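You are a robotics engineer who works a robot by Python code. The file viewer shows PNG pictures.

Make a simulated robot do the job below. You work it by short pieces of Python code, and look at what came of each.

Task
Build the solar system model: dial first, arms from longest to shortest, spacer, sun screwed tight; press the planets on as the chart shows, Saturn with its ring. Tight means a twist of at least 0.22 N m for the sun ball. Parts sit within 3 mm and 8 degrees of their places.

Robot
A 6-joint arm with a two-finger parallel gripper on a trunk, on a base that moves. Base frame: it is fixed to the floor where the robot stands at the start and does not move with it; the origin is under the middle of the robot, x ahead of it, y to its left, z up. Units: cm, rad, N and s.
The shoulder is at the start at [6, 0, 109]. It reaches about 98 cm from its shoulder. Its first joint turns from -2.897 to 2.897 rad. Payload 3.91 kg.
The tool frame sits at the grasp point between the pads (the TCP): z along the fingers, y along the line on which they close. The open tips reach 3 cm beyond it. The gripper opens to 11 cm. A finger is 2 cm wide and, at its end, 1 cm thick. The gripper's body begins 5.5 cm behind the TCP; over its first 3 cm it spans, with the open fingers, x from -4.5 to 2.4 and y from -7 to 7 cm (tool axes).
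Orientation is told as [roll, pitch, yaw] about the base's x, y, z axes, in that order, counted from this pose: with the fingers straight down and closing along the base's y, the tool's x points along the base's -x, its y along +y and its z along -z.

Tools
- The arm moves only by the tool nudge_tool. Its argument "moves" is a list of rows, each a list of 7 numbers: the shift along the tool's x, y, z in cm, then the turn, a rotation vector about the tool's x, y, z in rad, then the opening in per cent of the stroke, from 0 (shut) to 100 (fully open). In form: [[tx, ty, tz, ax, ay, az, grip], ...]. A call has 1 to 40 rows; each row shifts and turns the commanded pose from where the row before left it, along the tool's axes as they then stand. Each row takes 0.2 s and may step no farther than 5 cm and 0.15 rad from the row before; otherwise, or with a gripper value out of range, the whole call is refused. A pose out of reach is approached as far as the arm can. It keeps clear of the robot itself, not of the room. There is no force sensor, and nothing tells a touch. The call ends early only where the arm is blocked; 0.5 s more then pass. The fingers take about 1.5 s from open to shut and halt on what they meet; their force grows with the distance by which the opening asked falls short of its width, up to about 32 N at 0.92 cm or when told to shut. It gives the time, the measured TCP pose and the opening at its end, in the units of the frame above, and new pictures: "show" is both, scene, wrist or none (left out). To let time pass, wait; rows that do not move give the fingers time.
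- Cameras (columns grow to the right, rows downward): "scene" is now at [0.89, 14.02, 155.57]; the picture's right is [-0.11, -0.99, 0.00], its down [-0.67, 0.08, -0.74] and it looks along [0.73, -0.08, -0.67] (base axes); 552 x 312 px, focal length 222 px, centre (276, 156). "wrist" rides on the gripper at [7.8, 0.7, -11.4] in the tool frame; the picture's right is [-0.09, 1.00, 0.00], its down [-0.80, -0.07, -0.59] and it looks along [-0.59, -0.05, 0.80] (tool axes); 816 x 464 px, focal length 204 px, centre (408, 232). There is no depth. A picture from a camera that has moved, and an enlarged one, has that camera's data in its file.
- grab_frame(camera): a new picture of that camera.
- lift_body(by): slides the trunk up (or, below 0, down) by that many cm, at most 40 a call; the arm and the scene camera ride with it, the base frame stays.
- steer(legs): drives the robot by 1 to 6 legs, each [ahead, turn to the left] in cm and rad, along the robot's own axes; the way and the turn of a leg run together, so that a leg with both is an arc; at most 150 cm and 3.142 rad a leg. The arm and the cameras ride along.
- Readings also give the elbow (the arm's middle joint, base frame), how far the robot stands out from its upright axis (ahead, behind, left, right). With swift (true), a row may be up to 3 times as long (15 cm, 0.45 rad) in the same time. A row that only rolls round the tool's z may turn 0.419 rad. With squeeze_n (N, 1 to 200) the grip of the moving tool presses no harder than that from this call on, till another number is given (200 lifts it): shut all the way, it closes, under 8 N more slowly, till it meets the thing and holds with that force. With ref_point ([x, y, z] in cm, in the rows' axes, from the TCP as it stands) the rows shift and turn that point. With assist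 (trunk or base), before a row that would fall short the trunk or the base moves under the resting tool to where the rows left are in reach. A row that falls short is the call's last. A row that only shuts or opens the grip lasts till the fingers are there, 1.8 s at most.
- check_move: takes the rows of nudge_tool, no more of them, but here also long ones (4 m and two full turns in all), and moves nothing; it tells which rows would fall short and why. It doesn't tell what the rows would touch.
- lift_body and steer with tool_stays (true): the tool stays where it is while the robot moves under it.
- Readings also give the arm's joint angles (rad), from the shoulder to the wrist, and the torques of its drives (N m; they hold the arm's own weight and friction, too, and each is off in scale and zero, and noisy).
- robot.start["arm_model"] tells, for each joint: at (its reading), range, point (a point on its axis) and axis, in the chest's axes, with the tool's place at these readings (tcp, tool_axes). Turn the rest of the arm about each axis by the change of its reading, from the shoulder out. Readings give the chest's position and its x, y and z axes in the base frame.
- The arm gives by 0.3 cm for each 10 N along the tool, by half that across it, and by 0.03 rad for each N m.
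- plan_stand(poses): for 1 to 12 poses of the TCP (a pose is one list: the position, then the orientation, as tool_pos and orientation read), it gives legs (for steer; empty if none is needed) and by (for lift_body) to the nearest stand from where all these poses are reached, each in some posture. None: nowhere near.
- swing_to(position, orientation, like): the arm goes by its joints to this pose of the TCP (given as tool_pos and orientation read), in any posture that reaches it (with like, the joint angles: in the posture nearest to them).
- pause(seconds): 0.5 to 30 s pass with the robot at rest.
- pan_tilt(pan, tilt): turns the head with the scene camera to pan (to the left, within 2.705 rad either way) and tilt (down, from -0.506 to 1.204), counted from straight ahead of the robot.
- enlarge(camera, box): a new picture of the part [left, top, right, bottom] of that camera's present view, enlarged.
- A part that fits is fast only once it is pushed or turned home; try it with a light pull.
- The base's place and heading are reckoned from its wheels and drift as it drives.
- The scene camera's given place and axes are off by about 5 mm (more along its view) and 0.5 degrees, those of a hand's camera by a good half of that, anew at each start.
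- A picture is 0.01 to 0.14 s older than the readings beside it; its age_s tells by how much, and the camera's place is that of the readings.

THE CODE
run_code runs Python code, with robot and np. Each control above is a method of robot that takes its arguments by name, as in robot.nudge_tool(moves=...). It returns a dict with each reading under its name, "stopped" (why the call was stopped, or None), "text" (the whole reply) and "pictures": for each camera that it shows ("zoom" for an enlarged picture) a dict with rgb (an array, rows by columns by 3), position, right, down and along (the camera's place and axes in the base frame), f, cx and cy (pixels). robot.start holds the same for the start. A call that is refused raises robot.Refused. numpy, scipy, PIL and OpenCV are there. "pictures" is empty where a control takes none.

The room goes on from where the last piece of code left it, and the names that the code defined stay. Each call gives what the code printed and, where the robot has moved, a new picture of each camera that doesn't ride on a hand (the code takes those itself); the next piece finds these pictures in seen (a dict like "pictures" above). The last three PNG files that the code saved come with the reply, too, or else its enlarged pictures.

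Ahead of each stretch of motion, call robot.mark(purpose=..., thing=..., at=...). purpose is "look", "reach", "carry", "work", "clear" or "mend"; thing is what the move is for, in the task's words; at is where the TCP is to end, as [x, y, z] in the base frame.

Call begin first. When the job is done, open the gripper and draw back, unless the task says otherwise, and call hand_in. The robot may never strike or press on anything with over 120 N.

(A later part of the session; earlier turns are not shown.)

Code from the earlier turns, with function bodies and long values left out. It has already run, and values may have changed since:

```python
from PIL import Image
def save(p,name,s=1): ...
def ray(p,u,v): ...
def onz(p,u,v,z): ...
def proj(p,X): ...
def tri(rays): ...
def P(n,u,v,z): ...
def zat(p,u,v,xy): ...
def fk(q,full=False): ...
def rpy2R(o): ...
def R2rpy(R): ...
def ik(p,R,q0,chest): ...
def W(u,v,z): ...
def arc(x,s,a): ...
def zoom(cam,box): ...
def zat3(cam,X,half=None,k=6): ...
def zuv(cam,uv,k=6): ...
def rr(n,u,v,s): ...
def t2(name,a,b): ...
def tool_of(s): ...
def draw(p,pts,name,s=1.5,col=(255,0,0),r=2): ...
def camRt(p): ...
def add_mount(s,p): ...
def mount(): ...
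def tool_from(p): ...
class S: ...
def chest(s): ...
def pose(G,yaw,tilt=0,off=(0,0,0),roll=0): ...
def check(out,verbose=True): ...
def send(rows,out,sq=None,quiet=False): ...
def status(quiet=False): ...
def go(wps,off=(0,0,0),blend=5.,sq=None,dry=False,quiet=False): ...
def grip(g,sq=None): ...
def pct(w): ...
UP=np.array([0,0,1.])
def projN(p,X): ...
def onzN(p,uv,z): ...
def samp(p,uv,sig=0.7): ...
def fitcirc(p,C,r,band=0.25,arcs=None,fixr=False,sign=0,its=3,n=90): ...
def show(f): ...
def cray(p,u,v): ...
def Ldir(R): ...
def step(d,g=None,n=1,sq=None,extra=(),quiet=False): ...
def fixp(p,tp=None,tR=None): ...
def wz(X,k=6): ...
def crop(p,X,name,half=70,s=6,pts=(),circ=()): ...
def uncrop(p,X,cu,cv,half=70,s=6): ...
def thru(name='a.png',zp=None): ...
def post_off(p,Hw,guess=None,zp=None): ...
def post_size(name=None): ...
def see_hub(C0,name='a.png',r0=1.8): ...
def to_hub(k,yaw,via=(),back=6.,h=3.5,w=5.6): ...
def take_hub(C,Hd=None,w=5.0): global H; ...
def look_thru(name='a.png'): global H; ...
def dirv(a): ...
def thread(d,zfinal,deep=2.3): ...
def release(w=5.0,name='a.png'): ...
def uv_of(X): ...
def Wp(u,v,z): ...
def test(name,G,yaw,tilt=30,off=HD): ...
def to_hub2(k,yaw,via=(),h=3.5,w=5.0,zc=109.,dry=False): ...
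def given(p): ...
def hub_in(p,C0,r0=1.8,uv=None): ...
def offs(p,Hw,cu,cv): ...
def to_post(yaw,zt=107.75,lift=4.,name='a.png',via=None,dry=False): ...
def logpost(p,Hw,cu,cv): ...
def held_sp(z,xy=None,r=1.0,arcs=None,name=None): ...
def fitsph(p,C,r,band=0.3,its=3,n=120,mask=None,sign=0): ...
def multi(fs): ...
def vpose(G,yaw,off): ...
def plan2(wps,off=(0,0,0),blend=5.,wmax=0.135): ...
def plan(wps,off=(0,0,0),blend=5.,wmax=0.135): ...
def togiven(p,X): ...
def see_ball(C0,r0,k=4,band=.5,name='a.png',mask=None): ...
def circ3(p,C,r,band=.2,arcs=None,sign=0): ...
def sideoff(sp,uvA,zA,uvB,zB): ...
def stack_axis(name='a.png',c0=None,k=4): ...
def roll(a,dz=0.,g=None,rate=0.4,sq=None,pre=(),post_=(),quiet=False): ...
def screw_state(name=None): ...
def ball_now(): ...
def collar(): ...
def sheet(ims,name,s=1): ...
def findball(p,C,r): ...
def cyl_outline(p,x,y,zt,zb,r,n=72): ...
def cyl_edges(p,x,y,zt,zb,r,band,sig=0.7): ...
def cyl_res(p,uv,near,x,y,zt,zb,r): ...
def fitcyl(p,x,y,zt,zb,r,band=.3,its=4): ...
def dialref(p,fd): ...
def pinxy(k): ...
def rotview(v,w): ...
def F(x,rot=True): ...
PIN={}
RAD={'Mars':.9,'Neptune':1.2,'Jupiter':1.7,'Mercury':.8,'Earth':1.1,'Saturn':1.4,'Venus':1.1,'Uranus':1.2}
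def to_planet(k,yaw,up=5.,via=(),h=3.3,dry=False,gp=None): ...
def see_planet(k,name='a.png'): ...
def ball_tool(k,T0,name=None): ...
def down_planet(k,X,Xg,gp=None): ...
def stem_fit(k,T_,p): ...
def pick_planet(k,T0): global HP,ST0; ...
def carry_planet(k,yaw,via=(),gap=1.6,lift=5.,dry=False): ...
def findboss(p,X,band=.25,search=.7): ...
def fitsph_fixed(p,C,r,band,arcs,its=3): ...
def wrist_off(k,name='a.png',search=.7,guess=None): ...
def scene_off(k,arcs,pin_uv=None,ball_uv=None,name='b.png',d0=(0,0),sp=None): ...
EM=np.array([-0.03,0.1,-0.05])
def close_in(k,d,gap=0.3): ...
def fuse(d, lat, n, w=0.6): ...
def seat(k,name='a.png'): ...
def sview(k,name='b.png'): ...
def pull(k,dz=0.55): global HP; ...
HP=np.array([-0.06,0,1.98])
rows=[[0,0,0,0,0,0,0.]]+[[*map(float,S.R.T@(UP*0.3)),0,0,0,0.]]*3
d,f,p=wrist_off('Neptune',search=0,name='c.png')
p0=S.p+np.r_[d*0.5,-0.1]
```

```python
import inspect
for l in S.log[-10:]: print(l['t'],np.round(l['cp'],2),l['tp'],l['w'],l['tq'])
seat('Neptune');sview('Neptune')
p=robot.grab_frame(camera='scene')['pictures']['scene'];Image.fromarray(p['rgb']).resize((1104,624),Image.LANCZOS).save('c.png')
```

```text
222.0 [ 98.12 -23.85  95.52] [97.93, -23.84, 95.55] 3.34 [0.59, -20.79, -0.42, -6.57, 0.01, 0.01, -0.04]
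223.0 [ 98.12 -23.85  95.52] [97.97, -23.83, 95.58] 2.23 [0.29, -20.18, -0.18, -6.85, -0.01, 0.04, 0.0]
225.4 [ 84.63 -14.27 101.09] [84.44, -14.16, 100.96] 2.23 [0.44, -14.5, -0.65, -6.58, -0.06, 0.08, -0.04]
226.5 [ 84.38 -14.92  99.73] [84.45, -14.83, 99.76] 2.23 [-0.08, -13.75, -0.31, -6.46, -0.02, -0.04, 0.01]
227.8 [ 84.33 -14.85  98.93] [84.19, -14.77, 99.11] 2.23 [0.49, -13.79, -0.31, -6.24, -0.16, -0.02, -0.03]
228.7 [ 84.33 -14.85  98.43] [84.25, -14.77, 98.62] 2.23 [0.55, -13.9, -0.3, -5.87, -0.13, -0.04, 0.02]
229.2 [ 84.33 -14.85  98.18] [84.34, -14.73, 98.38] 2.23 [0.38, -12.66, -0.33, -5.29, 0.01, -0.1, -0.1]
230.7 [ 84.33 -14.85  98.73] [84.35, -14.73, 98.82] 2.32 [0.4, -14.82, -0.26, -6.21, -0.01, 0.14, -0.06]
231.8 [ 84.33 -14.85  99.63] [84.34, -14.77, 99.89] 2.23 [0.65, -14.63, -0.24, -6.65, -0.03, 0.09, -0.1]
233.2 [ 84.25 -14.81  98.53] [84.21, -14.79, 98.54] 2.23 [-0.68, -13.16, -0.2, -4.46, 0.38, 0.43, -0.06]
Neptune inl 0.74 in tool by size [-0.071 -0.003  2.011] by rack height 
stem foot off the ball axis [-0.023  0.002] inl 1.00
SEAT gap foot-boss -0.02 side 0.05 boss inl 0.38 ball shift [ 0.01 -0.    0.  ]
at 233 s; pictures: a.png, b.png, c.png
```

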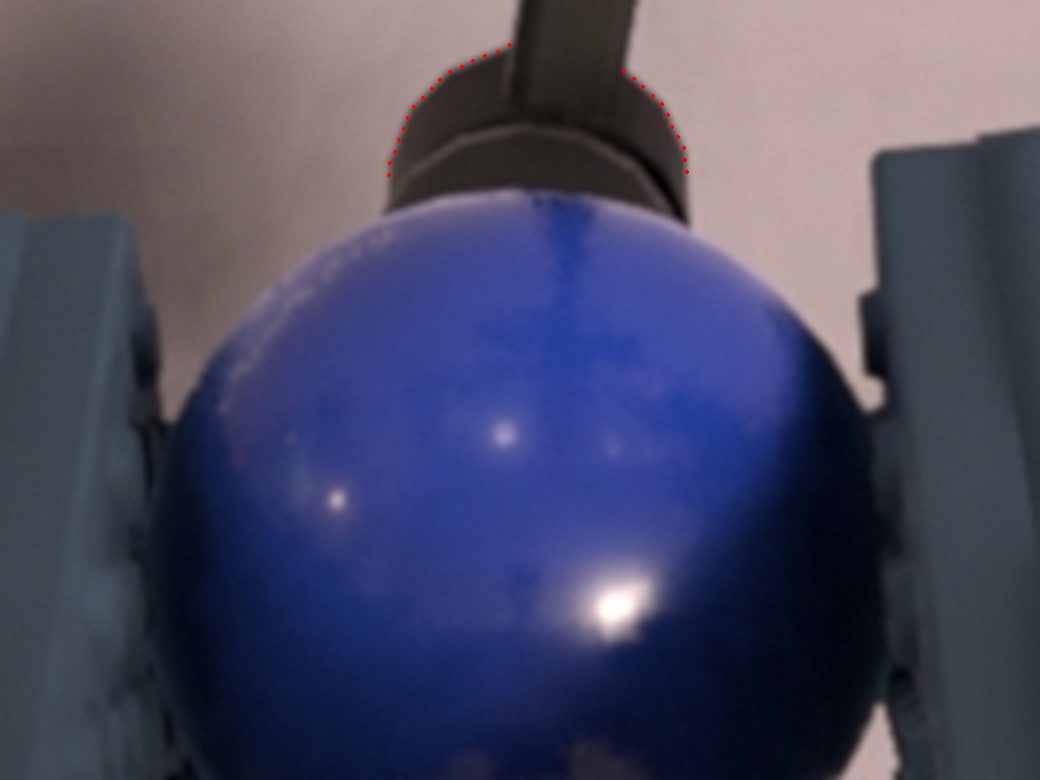

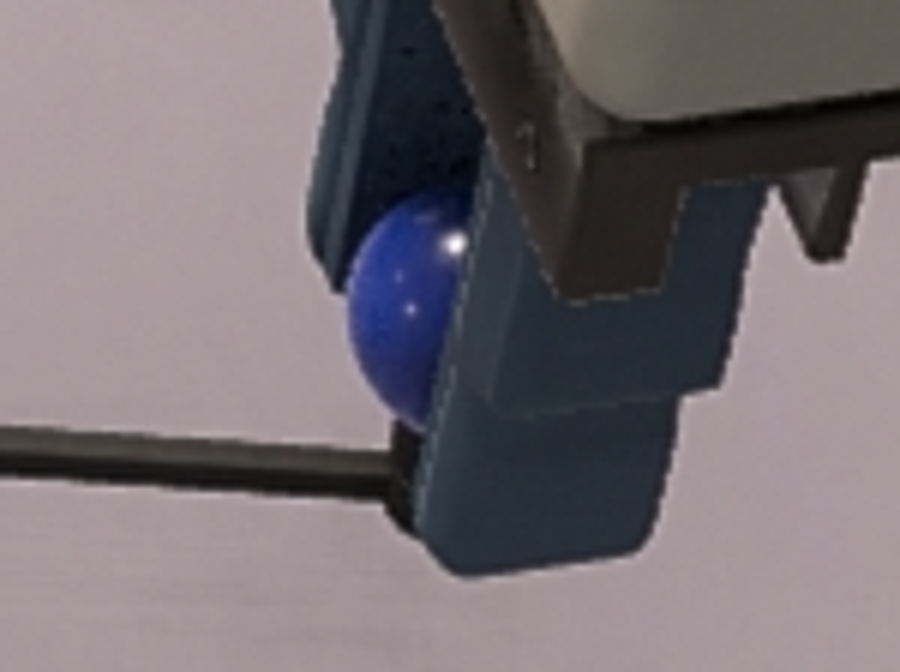

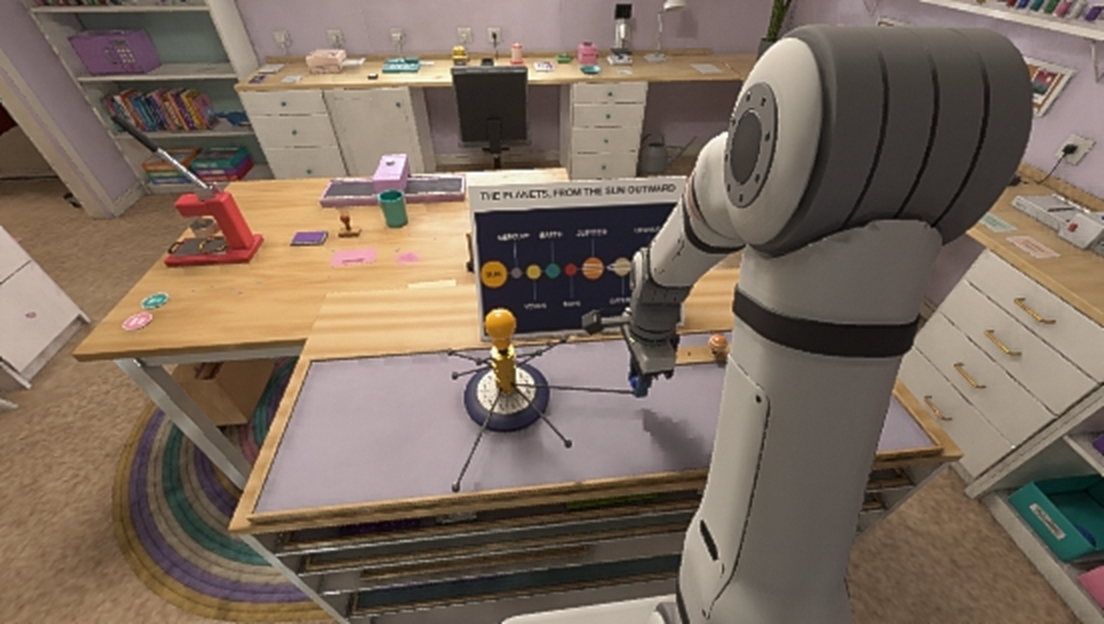

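```python
SUN=np.array([80.44,7.05,108.2])
def sunpos():
    sp=zat3('scene',SUN);f=fitsph(sp,SUN,2.3,.4);f=fitsph(sp,f['o']+f['d']*f['D'],f['D']*np.sin(f['al']),.12)
    A=f['o']+f['d']*(SUN[2]-f['o'][2])/f['d'][2];print('sun seen at',A.round(3),'inl %.2f'%f['inl']);return A
sunpos()
robot.mark(purpose='work',thing='Neptune',at=[float(x) for x in S.p-UP*0.4])
step([0.02,0.03,-0.4],n=2)
sunpos();seat('Neptune');sview('Neptune')
```

```text
sun seen at [ 80.429   7.109 108.2  ] inl 0.87
t 233.8 tcp [ 84.35 -14.72  98.39] err [0.081 0.063 0.263] [-0.0007 -0.005  -0.0032] w 2.23 tq [-0.18, -11.53, -0.06, -4.57, 0.18, 0.06, -0.03]
sun seen at [ 80.406   7.137 108.2  ] inl 0.86
Neptune inl 0.76 in tool by size [-0.069 -0.006  2.005] by rack height 
stem foot off the ball axis [-0.026  0.006] inl 1.00
SEAT gap foot-boss -0.07 side 0.01 boss inl 0.36 ball shift [ 0.01 -0.    0.  ]
at 234 s; pictures: scene, a.png, b.png
```

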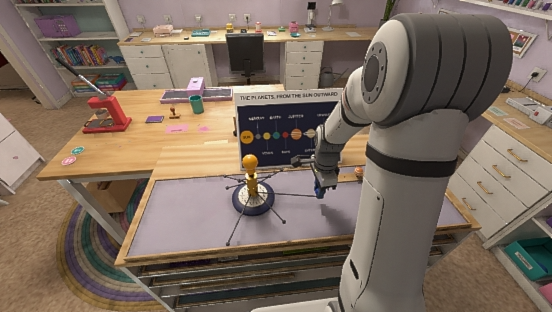

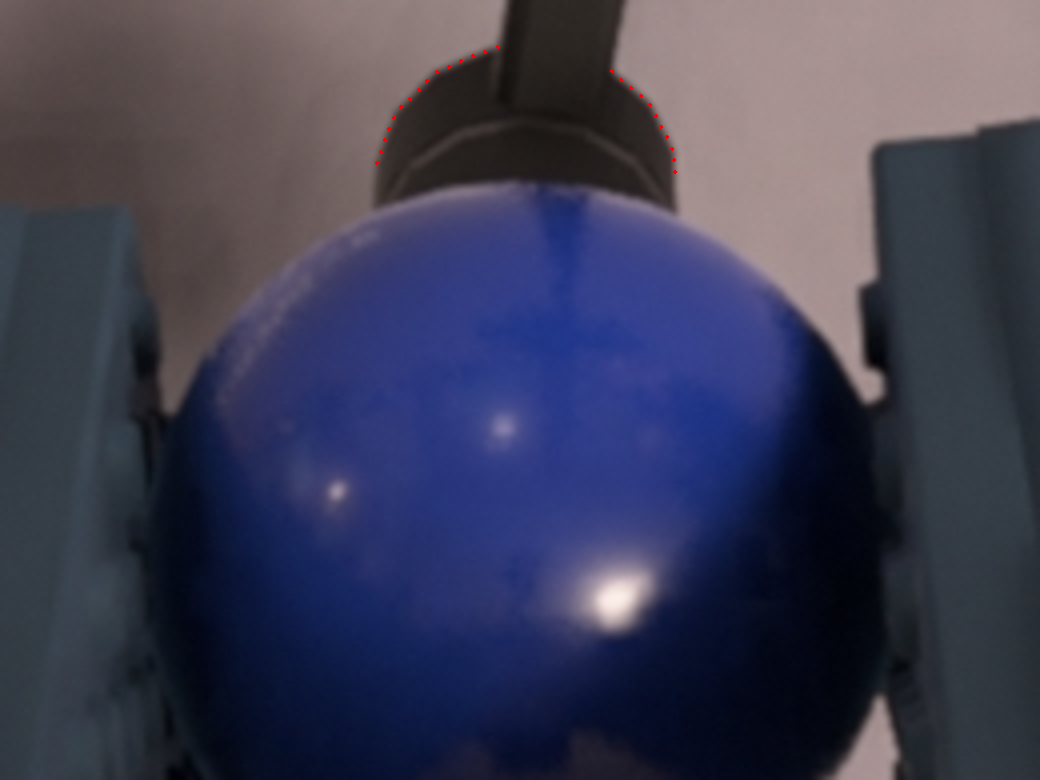

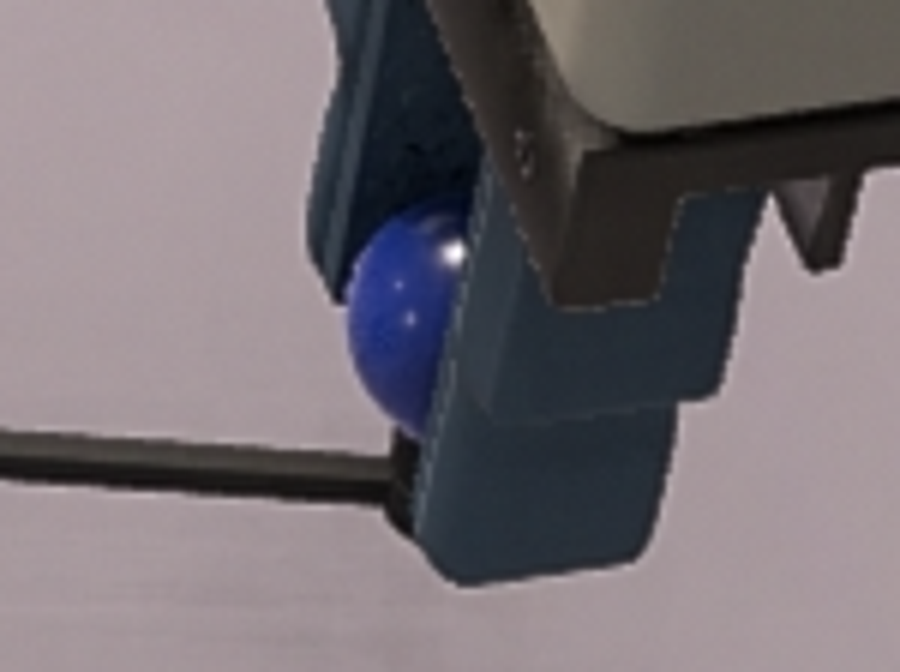

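```python
step([0,0,-0.35],n=2)
sunpos();seat('Neptune');sview('Neptune')
```

```text
t 234.4 tcp [ 84.28 -14.78  98.31] err [0.011 0.004 0.526] [-0.0009 -0.0023 -0.0018] w 2.23 tq [-0.95, -10.03, -0.14, -3.52, 0.51, 0.03, -0.07]
sun seen at [ 80.422   7.111 108.2  ] inl 0.89
Neptune inl 0.78 in tool by size [-0.071 -0.007  2.009] by rack height 
stem foot off the ball axis [-0.02   0.004] inl 1.00
SEAT gap foot-boss -0.06 side 0.01 boss inl 0.36 ball shift [ 0.01 -0.    0.  ]
at 234 s; pictures: scene, a.png, b.png
```

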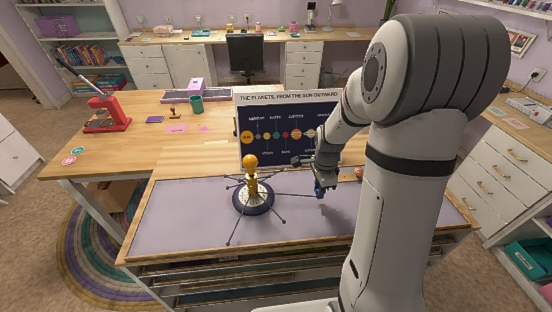

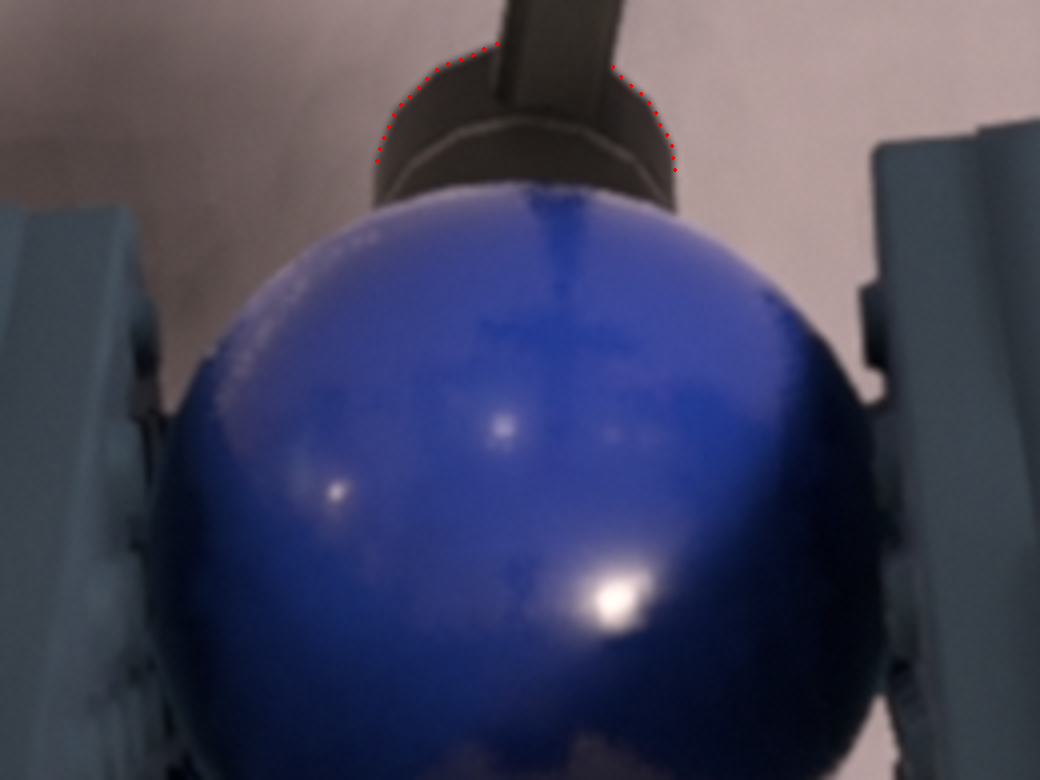

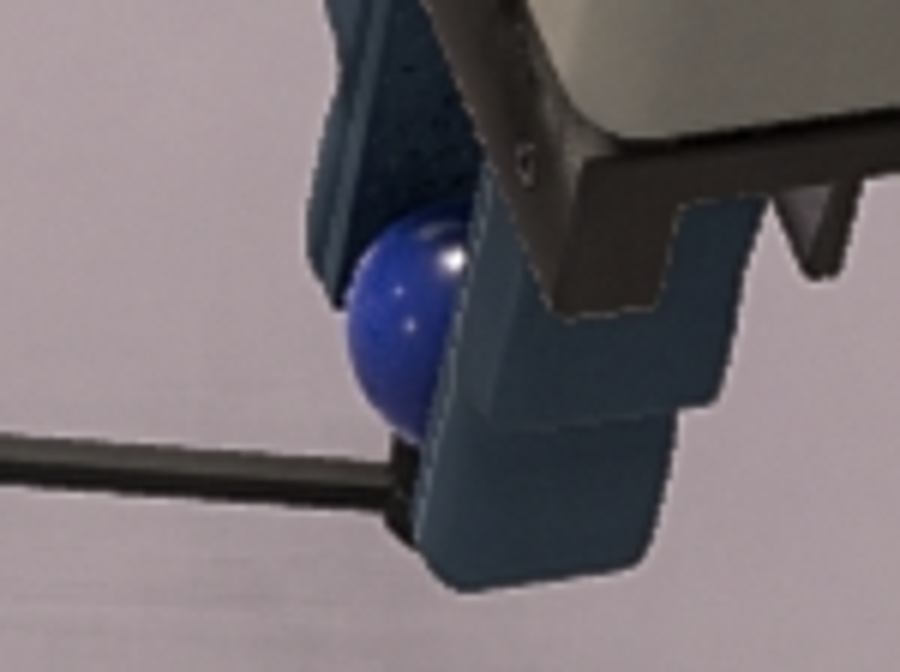

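```python
robot.mark(purpose='work',thing='Neptune',at=[float(x) for x in S.p+UP*1.3])
step([0,0,0.7],n=2)
pull('Neptune',0.6);sview('Neptune')
```

```text
t 235.0 tcp [ 84.23 -14.69  98.47] err [-0.039  0.095 -0.015] [-0.0057 -0.0035 -0.0037] w 2.23 tq [-2.21, -14.41, -0.38, -5.52, 0.78, 0.18, -0.01]
t 236.3 tcp [ 84.27 -14.6   99.02] err [-0.002  0.184 -0.061] [-0.0029 -0.0013 -0.0047] w 2.34 tq [0.07, -14.13, -0.32, -6.63, -0.05, 0.13, 0.0]
PULL: ball slid -0.02 in the pads inl 0.72 ball z now 97.06 before 96.49
Neptune inl 0.71 in tool by size [-0.12  -0.003  2.062] by rack height 
stem foot off the ball axis [-0.053  0.001] inl 1.00
SEAT gap foot-boss 0.39 side 0.01 boss inl 0.42 ball shift [0. 0. 0.]
at 236 s; pictures: scene, a.png, b.png
```

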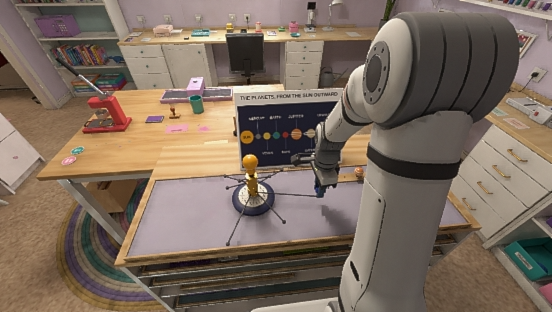

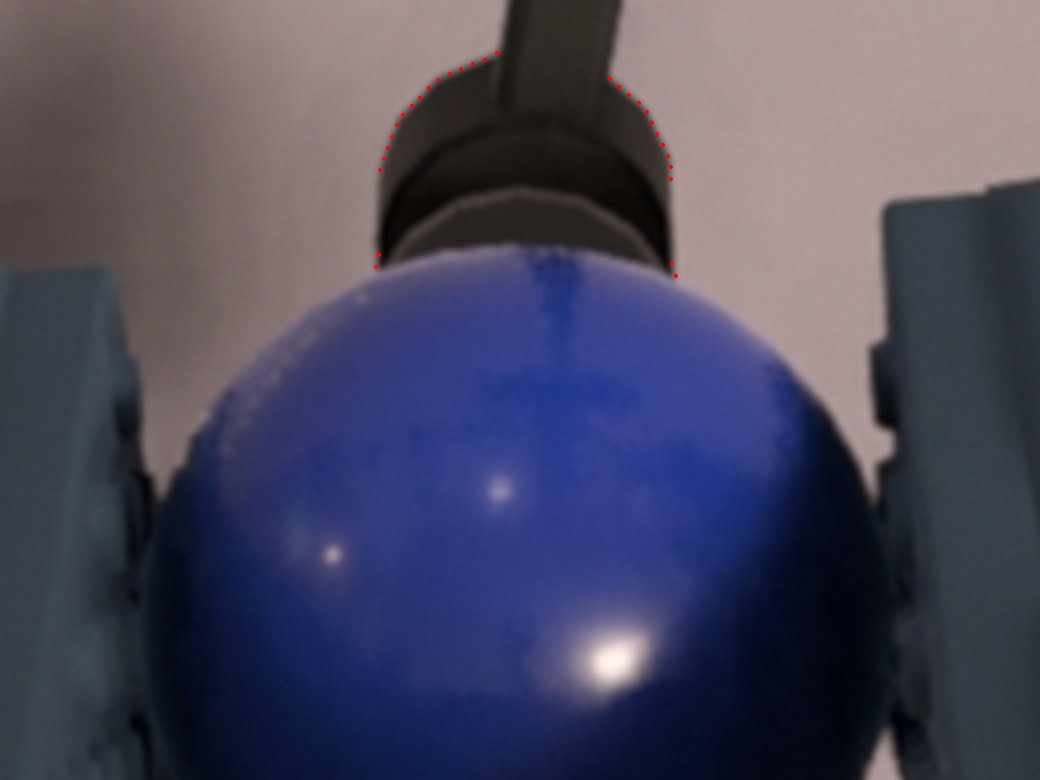

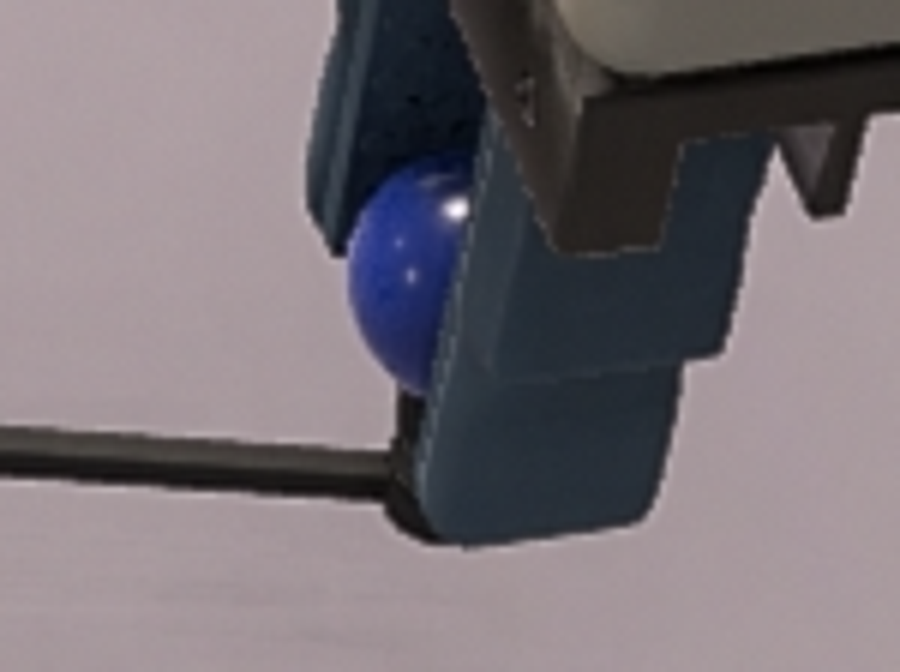

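```python
print([(l['t'],l['w']) for l in S.log])
from scipy.ndimage import map_coordinates
POST=np.array([80.44,7.05])
def rodgauge(k,n=3,name=None,t0=.42,t1=.88):
    A=np.r_[POST,PIN[k][2]-.3];B=np.r_[PIN[k][:2],PIN[k][2]-.3];res=[]
    for _ in range(n):
        sp=zat3('scene',A*.4+B*.6);im=sp['rgb'].astype(float).mean(2)
        a=np.array(proj(sp,A));b=np.array(proj(sp,B));e=(b-a)/np.linalg.norm(b-a);nn=np.array([-e[1],e[0]])
        ts=np.linspace(t0,t1,160);ss=np.linspace(-12,12,97)
        P=a[None,None]+ts[:,None,None]*(b-a)[None,None]+ss[None,:,None]*nn[None,None]
        I=map_coordinates(im,[P[...,1]-.5,P[...,0]-.5],order=1)
        bg=I[:,:8].mean(1)[:,None]+(I[:,-8:].mean(1)-I[:,:8].mean(1))[:,None]*np.linspace(0,1,97)[None]
        W=np.clip((bg-I)/bg-.08,0,.35);c=(W*ss).sum(1)/W.sum(1)
        co=np.polyfit(ts,c,1);sc=np.linalg.norm(np.array(proj(sp,B-UP*.1))-b)*10
        res.append([np.polyval(co,.65)/.65/sc,co[0]/sc,np.std(c-np.polyval(co,ts))])
    res=np.array(res);print('rod tip sag (cm): by place',res[:,0].round(3),'by slope',res[:,1].round(3),'rms',res[:,2].round(2),'cam',sp['position'].round(2))
    if name: Image.fromarray(sp['rgb']).save(name)
    return res[:,0].mean()
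G0=rodgauge('Neptune',4,'a.png')
```

```text
[(11.9, 6.0), (13.5, 5.41), (14.0, 5.02), (14.9, 3.41), (17.5, 3.38), (18.9, 3.38), (19.4, 3.38), (20.9, 3.4), (22.7, 3.4), (23.5, 5.19), (26.8, 5.57), (28.5, 3.4), (32.2, 3.41), (32.7, 3.41), (34.0, 3.38), (35.7, 3.38), (36.5, 4.99), (44.3, 4.99), (46.1, 3.48), (49.5, 3.48), (50.0, 3.48), (50.5, 3.48), (51.8, 3.48), (53.6, 3.48), (54.4, 4.58), (59.2, 4.58), (61.5, 3.5), (64.6, 3.5), (65.1, 3.5), (66.4, 3.5), (68.1, 3.5), (68.8, 4.61), (72.2, 4.84), (73.9, 3.28), (77.6, 3.28), (78.0, 3.28), (79.4, 3.28), (81.0, 3.28), (81.8, 4.69), (85.2, 4.69), (87.0, 3.27), (90.4, 3.27), (92.1, 3.27), (93.4, 3.27), (94.1, 4.57), (96.7, 4.57), (98.5, 3.28), (101.5, 3.28), (102.0, 3.28), (103.3, 3.28), (104.6, 3.28), (105.4, 4.56), (112.8, 4.56), (114.9, 3.45), (119.6, 3.45), (120.9, 3.43), (122.1, 3.43), (122.9, 4.61), (126.2, 4.61), (127.9, 3.51), (132.8, 3.51), (134.1, 3.51), (135.2, 3.51), (136.1, 4.4), (140.6, 3.21), (142.3, 1.76), (147.2, 1.76), (147.9, 1.76), (149.1, 1.76), (149.9, 1.76), (150.6, 3.14), (155.7, 6.16), (157.1, 5.54), (158.2, 4.38), (161.5, 4.38), (163.0, 4.38), (163.9, 4.38), (164.6, 4.38), (165.2, 4.38), (165.8, 4.38), (167.6, 4.38), (169.0, 4.38), (170.4, 4.38), (174.1, 5.61), (179.2, 4.49), (183.1, 5.46), (186.1, 4.48), (187.4, 4.48), (188.6, 4.48), (192.3, 5.49), (194.3, 4.47), (195.1, 4.47), (195.9, 4.47), (196.7, 4.47), (197.5, 4.47), (198.3, 4.47), (199.3, 4.47), (200.6, 4.47), (201.9, 4.47), (206.4, 5.47), (208.7, 4.48), (209.4, 4.48), (210.2, 4.48), (211.0, 4.48), (211.6, 4.48), (212.8, 4.48), (213.6, 4.5), (214.5, 4.45), (215.3, 4.45), (217.3, 5.65), (220.6, 3.64), (222.0, 3.34), (223.0, 2.23), (225.4, 2.23), (226.5, 2.23), (227.8, 2.23), (228.7, 2.23), (229.2, 2.23), (230.7, 2.32), (231.8, 2.23), (233.2, 2.23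), (233.8, 2.23), (234.4, 2.23), (235.0, 2.23), (236.3, 2.34)]
rod tip sag (cm): by place [0.835 0.835 0.835 0.835] by slope [0.139 0.14  0.14  0.14 ] rms [0.09 0.09 0.09 0.09] cam [ 35.   -12.89 155.57]
at 236 s; pictures: a.png
```

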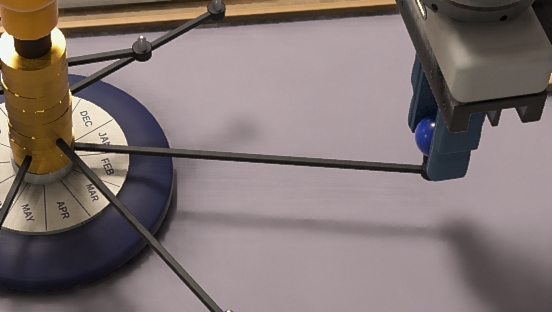

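```python
robot.mark(purpose='mend',thing='Neptune',at=[float(x) for x in S.p+UP*2.0])
rows=[[0,0,0,0,0,0,0.]]+[[*map(float,S.R.T@(UP*z)),0,0,0,0.] for z in (.5,.9,.6)]
send(rows,[(S.p+UP*2.0,S.R)],sq=200)
HP,f,p=ball_tool('Neptune',HP);stem_fit('Neptune',HP,p)
G0=rodgauge('Neptune',2)
d,f,p=wrist_off('Neptune',search=.35)
lat,n=scene_off('Neptune',[(110,240)],d0=d)
```

```text
t 237.4 tcp [ 84.44 -14.73 101.12] err [0.171 0.055 0.043] [-0.0021 -0.0013 -0.0041] w 2.23 tq [0.56, -13.26, -0.29, -6.84, 0.01, 0.04, -0.1]
Neptune inl 0.71 in tool by size [-0.113 -0.005  2.049] by rack height 
stem foot off the ball axis [-0.015  0.007] inl 1.00
rod tip sag (cm): by place [0.84 0.84] by slope [0.136 0.137] rms [0.08 0.08] cam [ 34.97 -12.88 155.57]
boss inl 0.83 size -0.007 offset world [-0.127  0.106] tool [ 0.149 -0.072] foot gap to pin tip 1.61 pin given [ 84.35 -14.72  94.48]
scene: boss inl 0.78 ball inl 0.80 lateral 0.047 (wrist says 0.101) depth -0.295 (wrist -0.131) n [0.04 1.   0.  ]
at 237 s; pictures: scene, a.png, b.png
```

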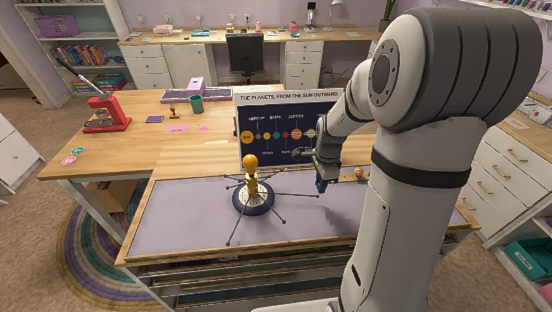

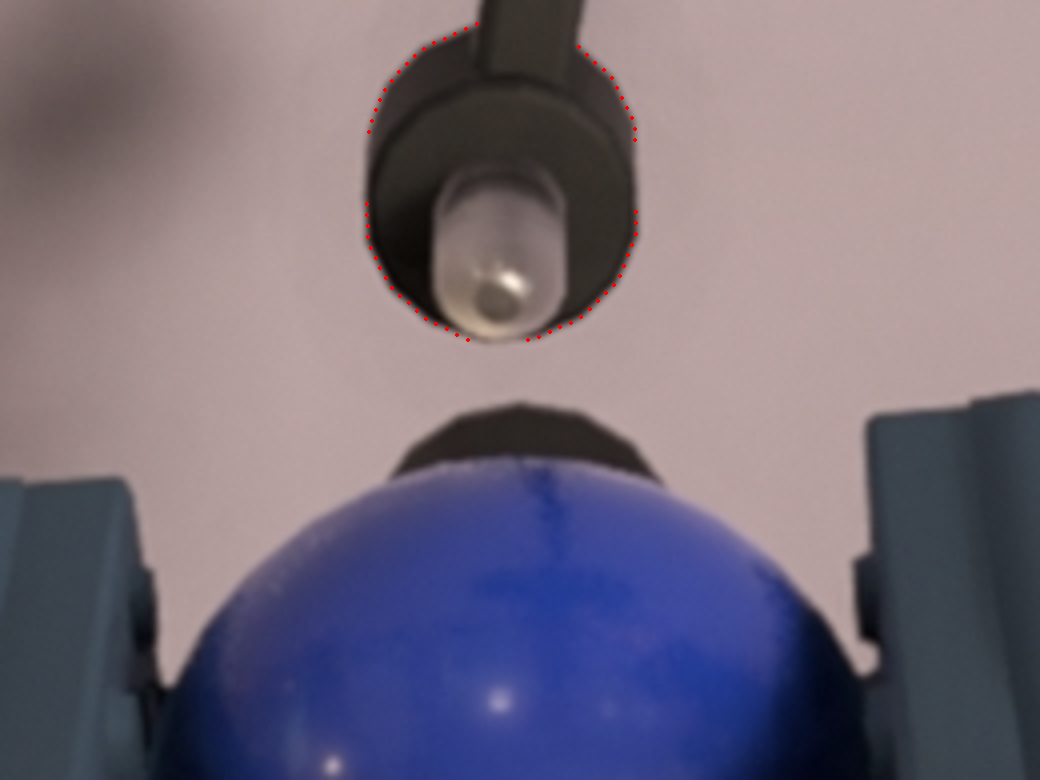

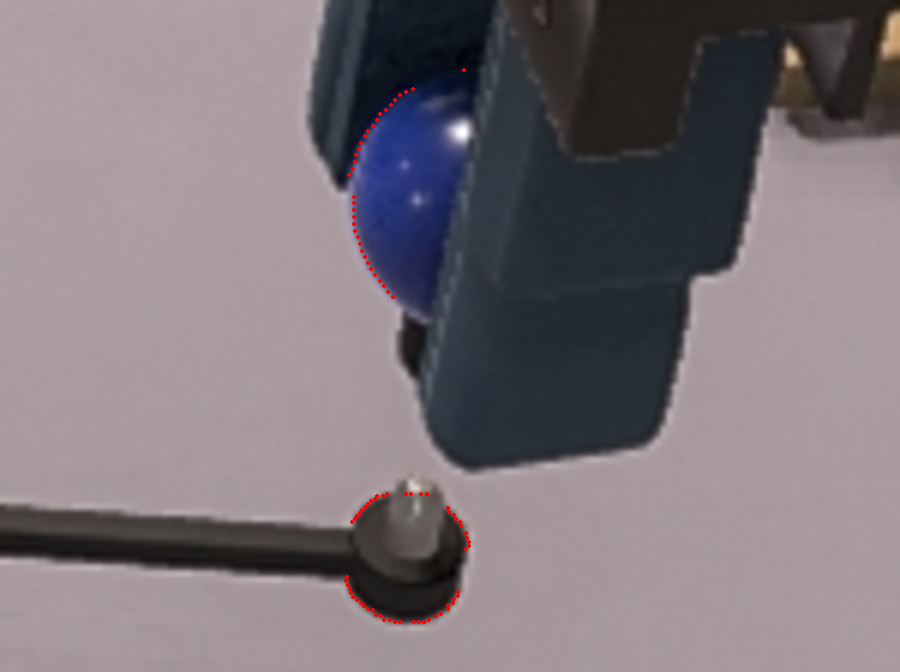

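```python
robot.mark(purpose='mend',thing='Neptune',at=[84.3,-14.75,98.0])
d=fuse(d,lat,n);print(d,EM)
d,f,p=close_in('Neptune',d)
lat,n=scene_off('Neptune',[(110,240)],d0=d);rodgauge('Neptune',1)
```

```text
[-0.11189979  0.07319654] [-0.03  0.1  -0.05]
rows 5 ik err 0.00 limit margin 0.37 min j6 0.68 max dq 0.01 end q [0.14 0.26 0.   2.19 0.   0.68 1.38]
t 238.7 tcp [ 84.22 -14.71  99.88] err [-0.006  0.016  0.077] [-0.0023 -0.002  -0.0036] w 2.23 tq [0.64, -13.87, -0.23, -6.67, 0.02, 0.01, -0.06]
boss inl 0.58 size -0.005 offset world [0.091 0.024] tool [-0.016  0.093] foot gap to pin tip 0.35 pin given [ 84.35 -14.79  94.5 ]
scene: boss inl 0.58 ball inl 0.75 lateral -0.031 (wrist says 0.027) depth -0.040 (wrist 0.090) n [0.04 1.   0.  ]
rod tip sag (cm): by place [0.837] by slope [0.139] rms [0.08] cam [ 35.   -12.87 155.57]
at 239 s; pictures: scene, a.png, b.png
```

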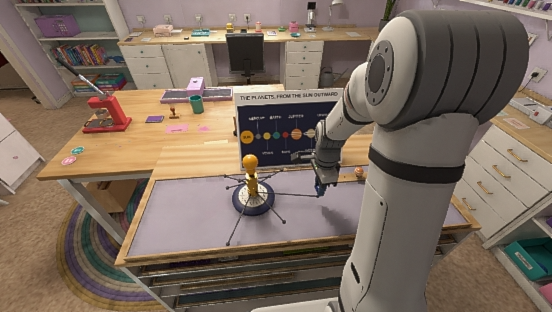

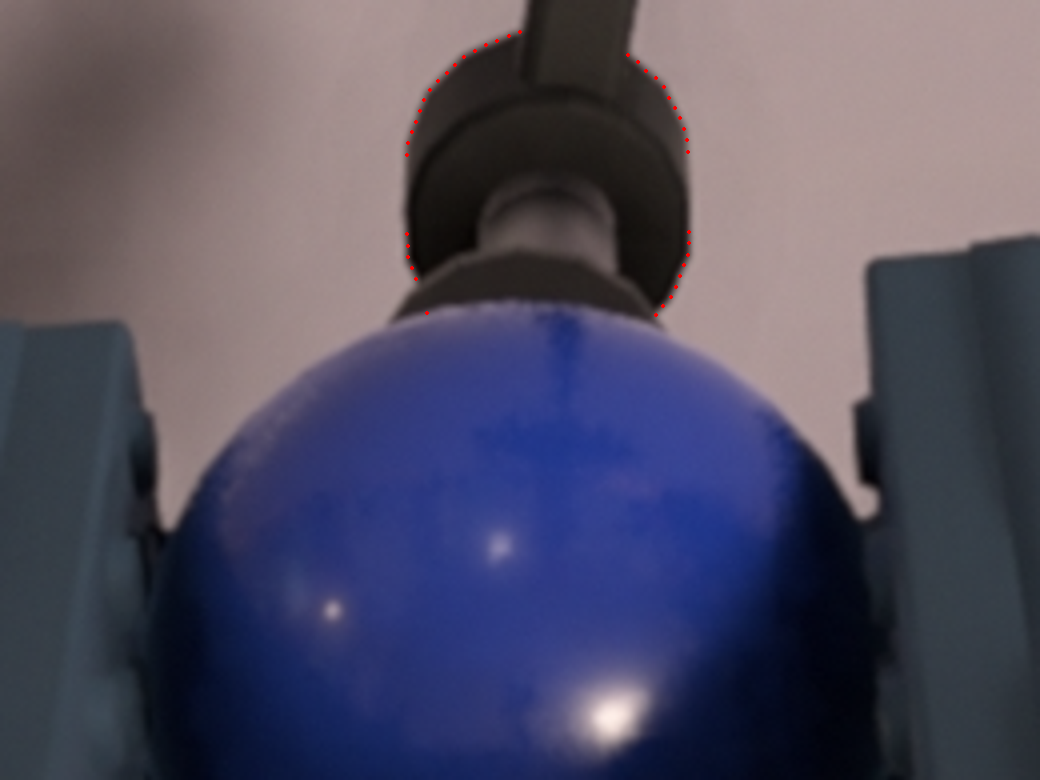

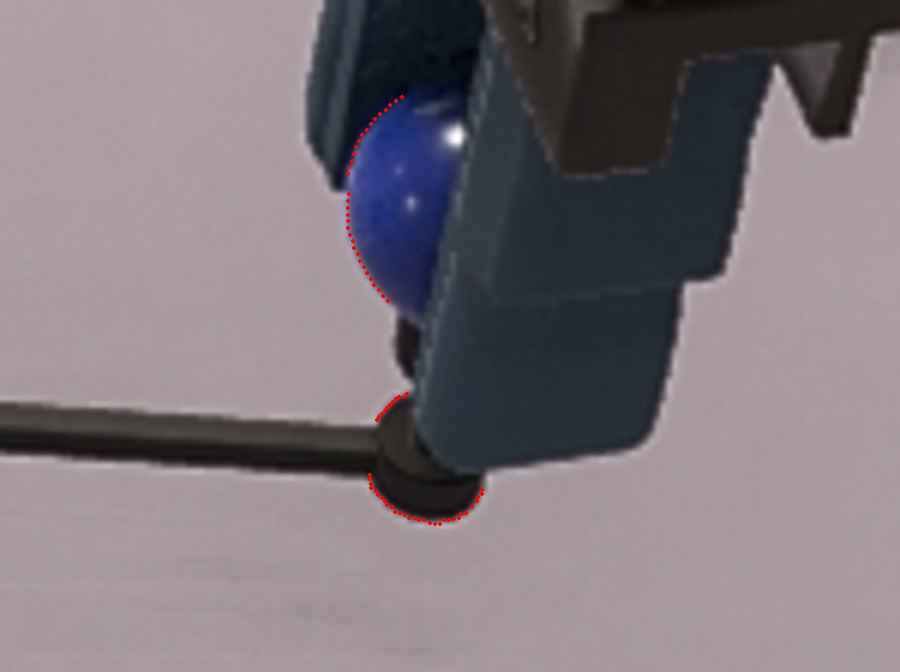

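```python
d=fuse(d,lat,n)
robot.mark(purpose='work',thing='Neptune',at=[84.3,-14.72,98.0])
t=np.r_[0.6*d,0]
rows=[[*map(float,S.R.T@x),0,0,0,0.] for x in (t-UP*.2,-UP*.4,-UP*.35)]
send(rows,[(S.p+t-UP*.95,S.R)])
seat('Neptune');rodgauge('Neptune',1)
```

```text
t 239.6 tcp [ 84.37 -14.73  98.97] err [0.079 0.006 0.124] [-0.0039 -0.0001 -0.0033] w 2.23 tq [0.06, -13.98, -0.23, -6.45, 0.07, -0.23, -0.11]
Neptune inl 0.73 in tool by size [-0.111 -0.005  2.05 ] by rack height 
stem foot off the ball axis [-0.044  0.004] inl 1.00
SEAT gap foot-boss 0.32 side -0.02 boss inl 0.40 ball shift [0. 0. 0.]
rod tip sag (cm): by place [0.843] by slope [0.138] rms [0.09] cam [ 34.98 -12.89 155.57]
at 240 s; pictures: scene, a.png
```

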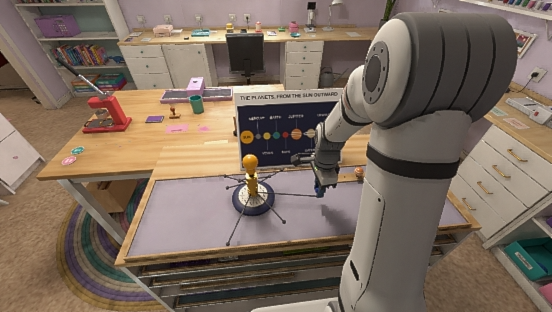

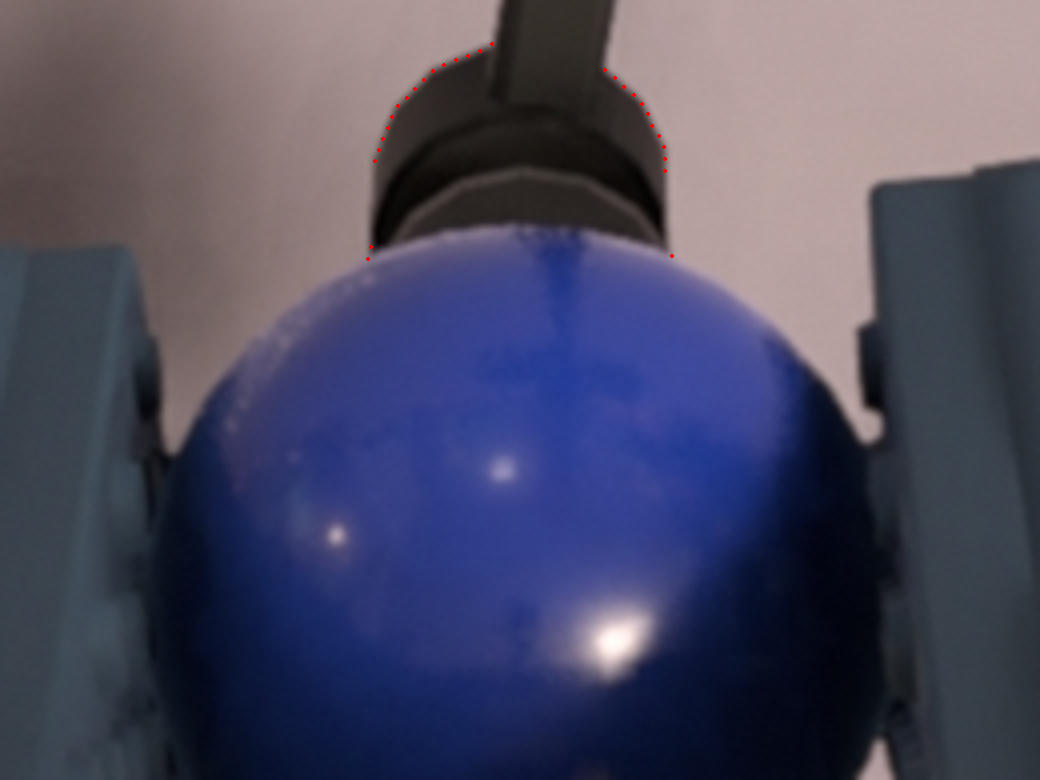

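```python
step([0,0,-0.22]);seat('Neptune');rodgauge('Neptune',1)
step([0,0,-0.25]);seat('Neptune','b.png');rodgauge('Neptune',1)
```

```text
t 240.1 tcp [ 84.31 -14.65  98.94] err [0.018 0.084 0.307] [-0.0074  0.0003 -0.0041] w 2.23 tq [-0.81, -13.83, -0.42, -6.42, 0.28, -0.21, 0.0]
Neptune inl 0.69 in tool by size [-0.115 -0.005  2.055] by rack height 
stem foot off the ball axis [ 0.006 -0.136] inl 0.36
SEAT gap foot-boss 0.10 side -0.01 boss inl 0.36 ball shift [0. 0. 0.]
rod tip sag (cm): by place [0.871] by slope [0.149] rms [0.08] cam [ 34.98 -12.91 155.57]
t 240.5 tcp [ 84.16 -14.63  98.49] err [-0.138  0.106  0.111] [-0.0036 -0.0003 -0.0045] w 2.23 tq [0.43, -14.28, -0.54, -6.19, 0.2, -0.07, -0.06]
Neptune inl 0.77 in tool by size [-0.094 -0.005  2.025] by rack height 
stem foot off the ball axis [-0.049  0.006] inl 1.00
SEAT gap foot-boss -0.09 side -0.01 boss inl 0.36 ball shift [ 0.01 -0.    0.  ]
rod tip sag (cm): by place [0.835] by slope [0.153] rms [0.09] cam [ 35.   -12.88 155.57]
at 241 s; pictures: scene, a.png, b.png
```

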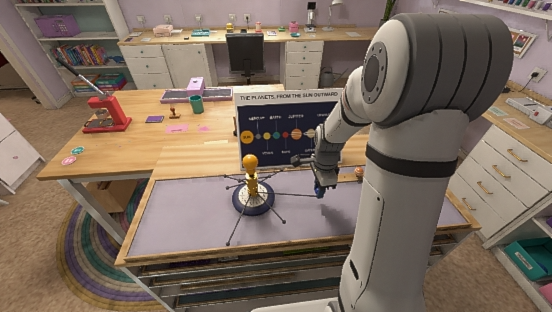

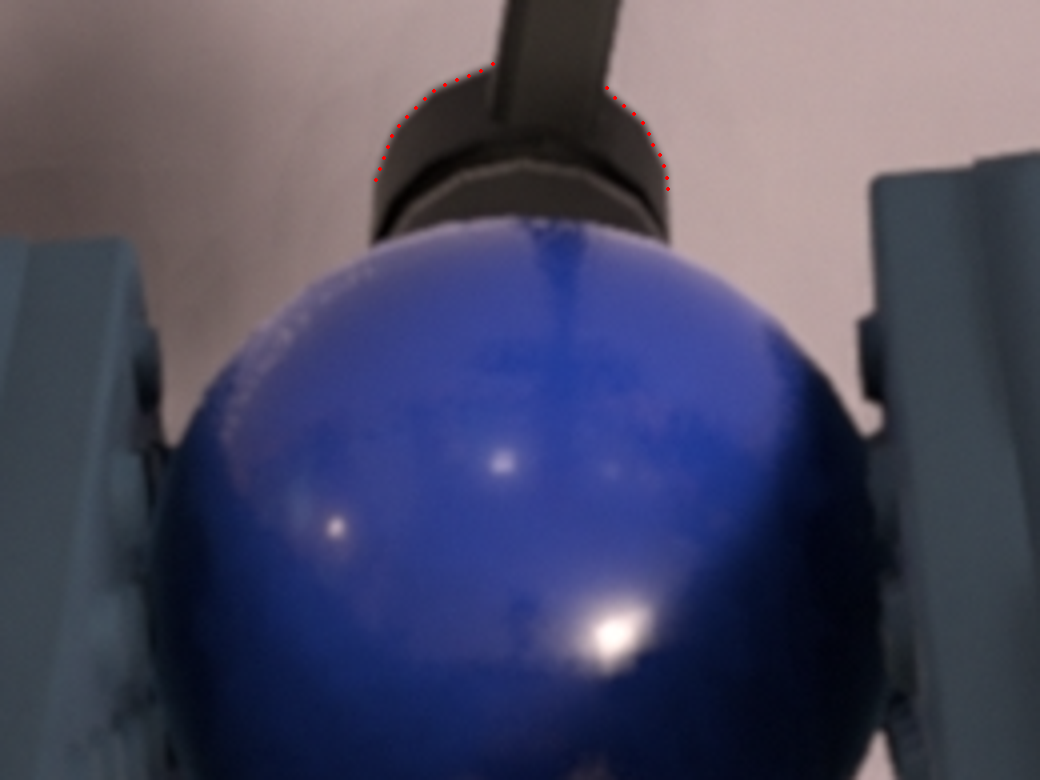

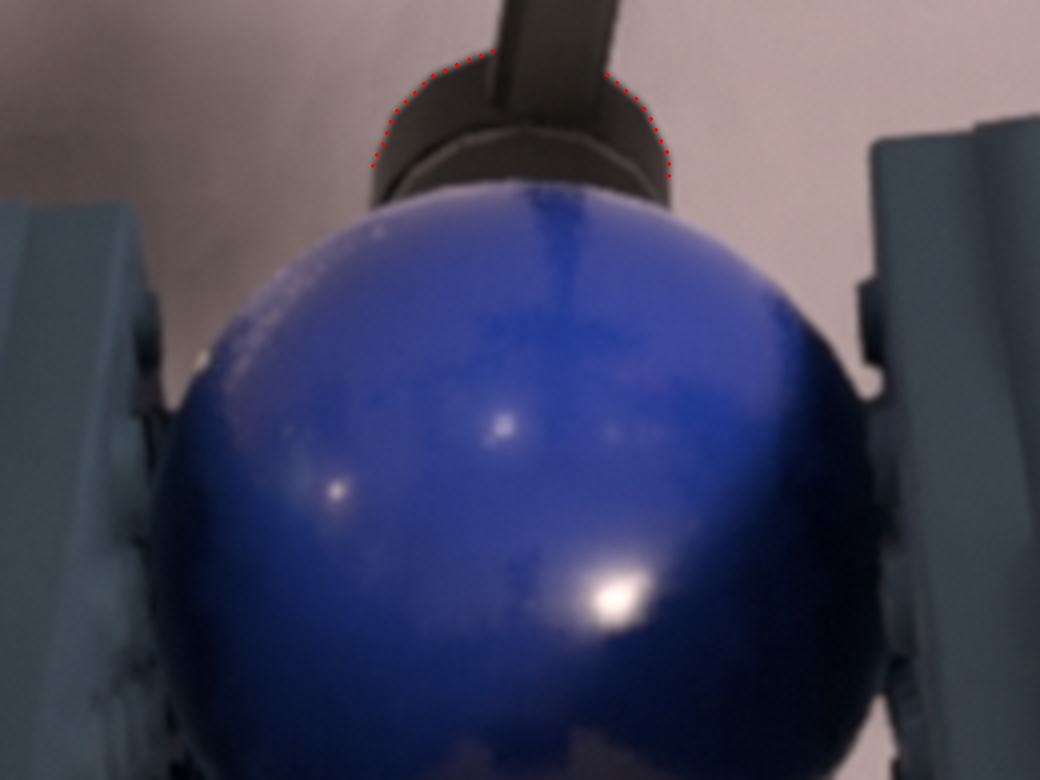

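```python
step([0.02,0.02,-0.45],n=2);seat('Neptune',None);rodgauge('Neptune',1)
step([0,0,0.58],n=2);seat('Neptune');rodgauge('Neptune',1)
```

```text
t 241.2 tcp [ 84.29 -14.55  98.39] err [-0.029  0.169  0.459] [-0.0027  0.0018 -0.0027] w 2.23 tq [0.39, -11.49, -0.45, -5.17, 0.15, -0.52, -0.08]
Neptune inl 0.79 in tool by size [-0.083 -0.006  2.009] by rack height 
stem foot off the ball axis [-0.045  0.007] inl 0.96
SEAT gap foot-boss -0.11 side 0.01 boss inl 0.36 ball shift [ 0.01 -0.    0.  ]
rod tip sag (cm): by place [1.] by slope [0.379] rms [0.13] cam [ 34.88 -12.92 155.59]
t 241.8 tcp [ 84.37 -14.68  98.47] err [ 0.059  0.032 -0.038] [-0.0021 -0.0007 -0.004 ] w 2.23 tq [0.18, -14.01, -0.4, -6.42, 0.09, -0.12, -0.08]
Neptune inl 0.78 in tool by size [-0.095 -0.005  2.026] by rack height 
stem foot off the ball axis [-0.039  0.006] inl 1.00
SEAT gap foot-boss -0.10 side 0.01 boss inl 0.36 ball shift [ 0.01 -0.    0.  ]
rod tip sag (cm): by place [0.821] by slope [0.111] rms [0.09] cam [ 34.99 -12.88 155.55]
at 242 s; pictures: scene, a.png
```

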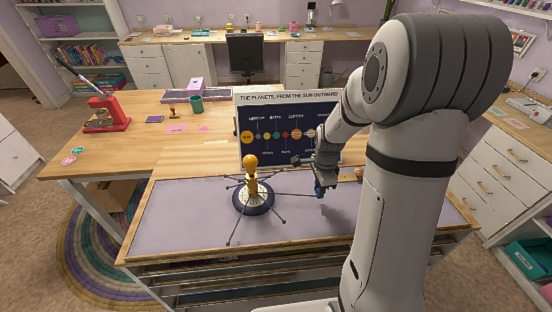

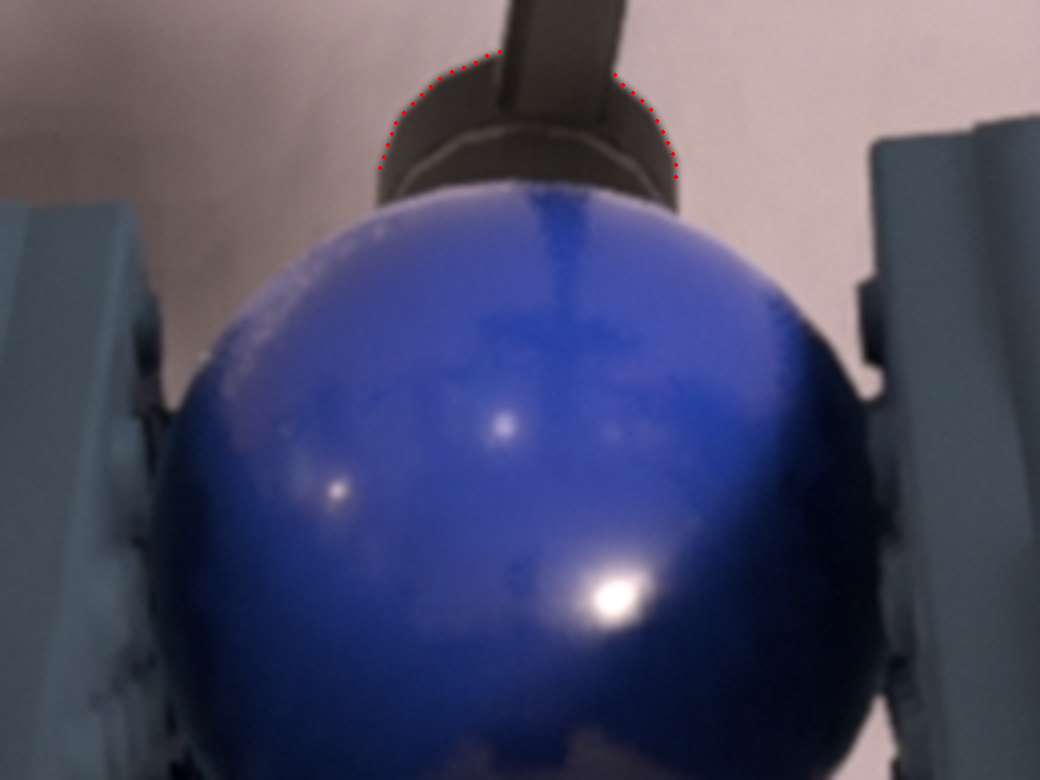

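```python
step([0,0,0.13]);seat('Neptune');rodgauge('Neptune',1)
```

```text
t 242.2 tcp [ 84.34 -14.63  98.58] err [ 0.02   0.088 -0.059] [-0.0013  0.0012 -0.0049] w 2.23 tq [0.09, -15.67, -0.31, -7.19, 0.04, -0.07, -0.07]
Neptune inl 0.75 in tool by size [-0.092 -0.004  2.022] by rack height 
stem foot off the ball axis [-0.038  0.006] inl 0.98
SEAT gap foot-boss -0.11 side 0.01 boss inl 0.36 ball shift [ 0.01 -0.    0.  ]
rod tip sag (cm): by place [0.729] by slope [0.047] rms [0.1] cam [ 35.02 -12.87 155.56]
at 242 s; pictures: scene, a.png
```

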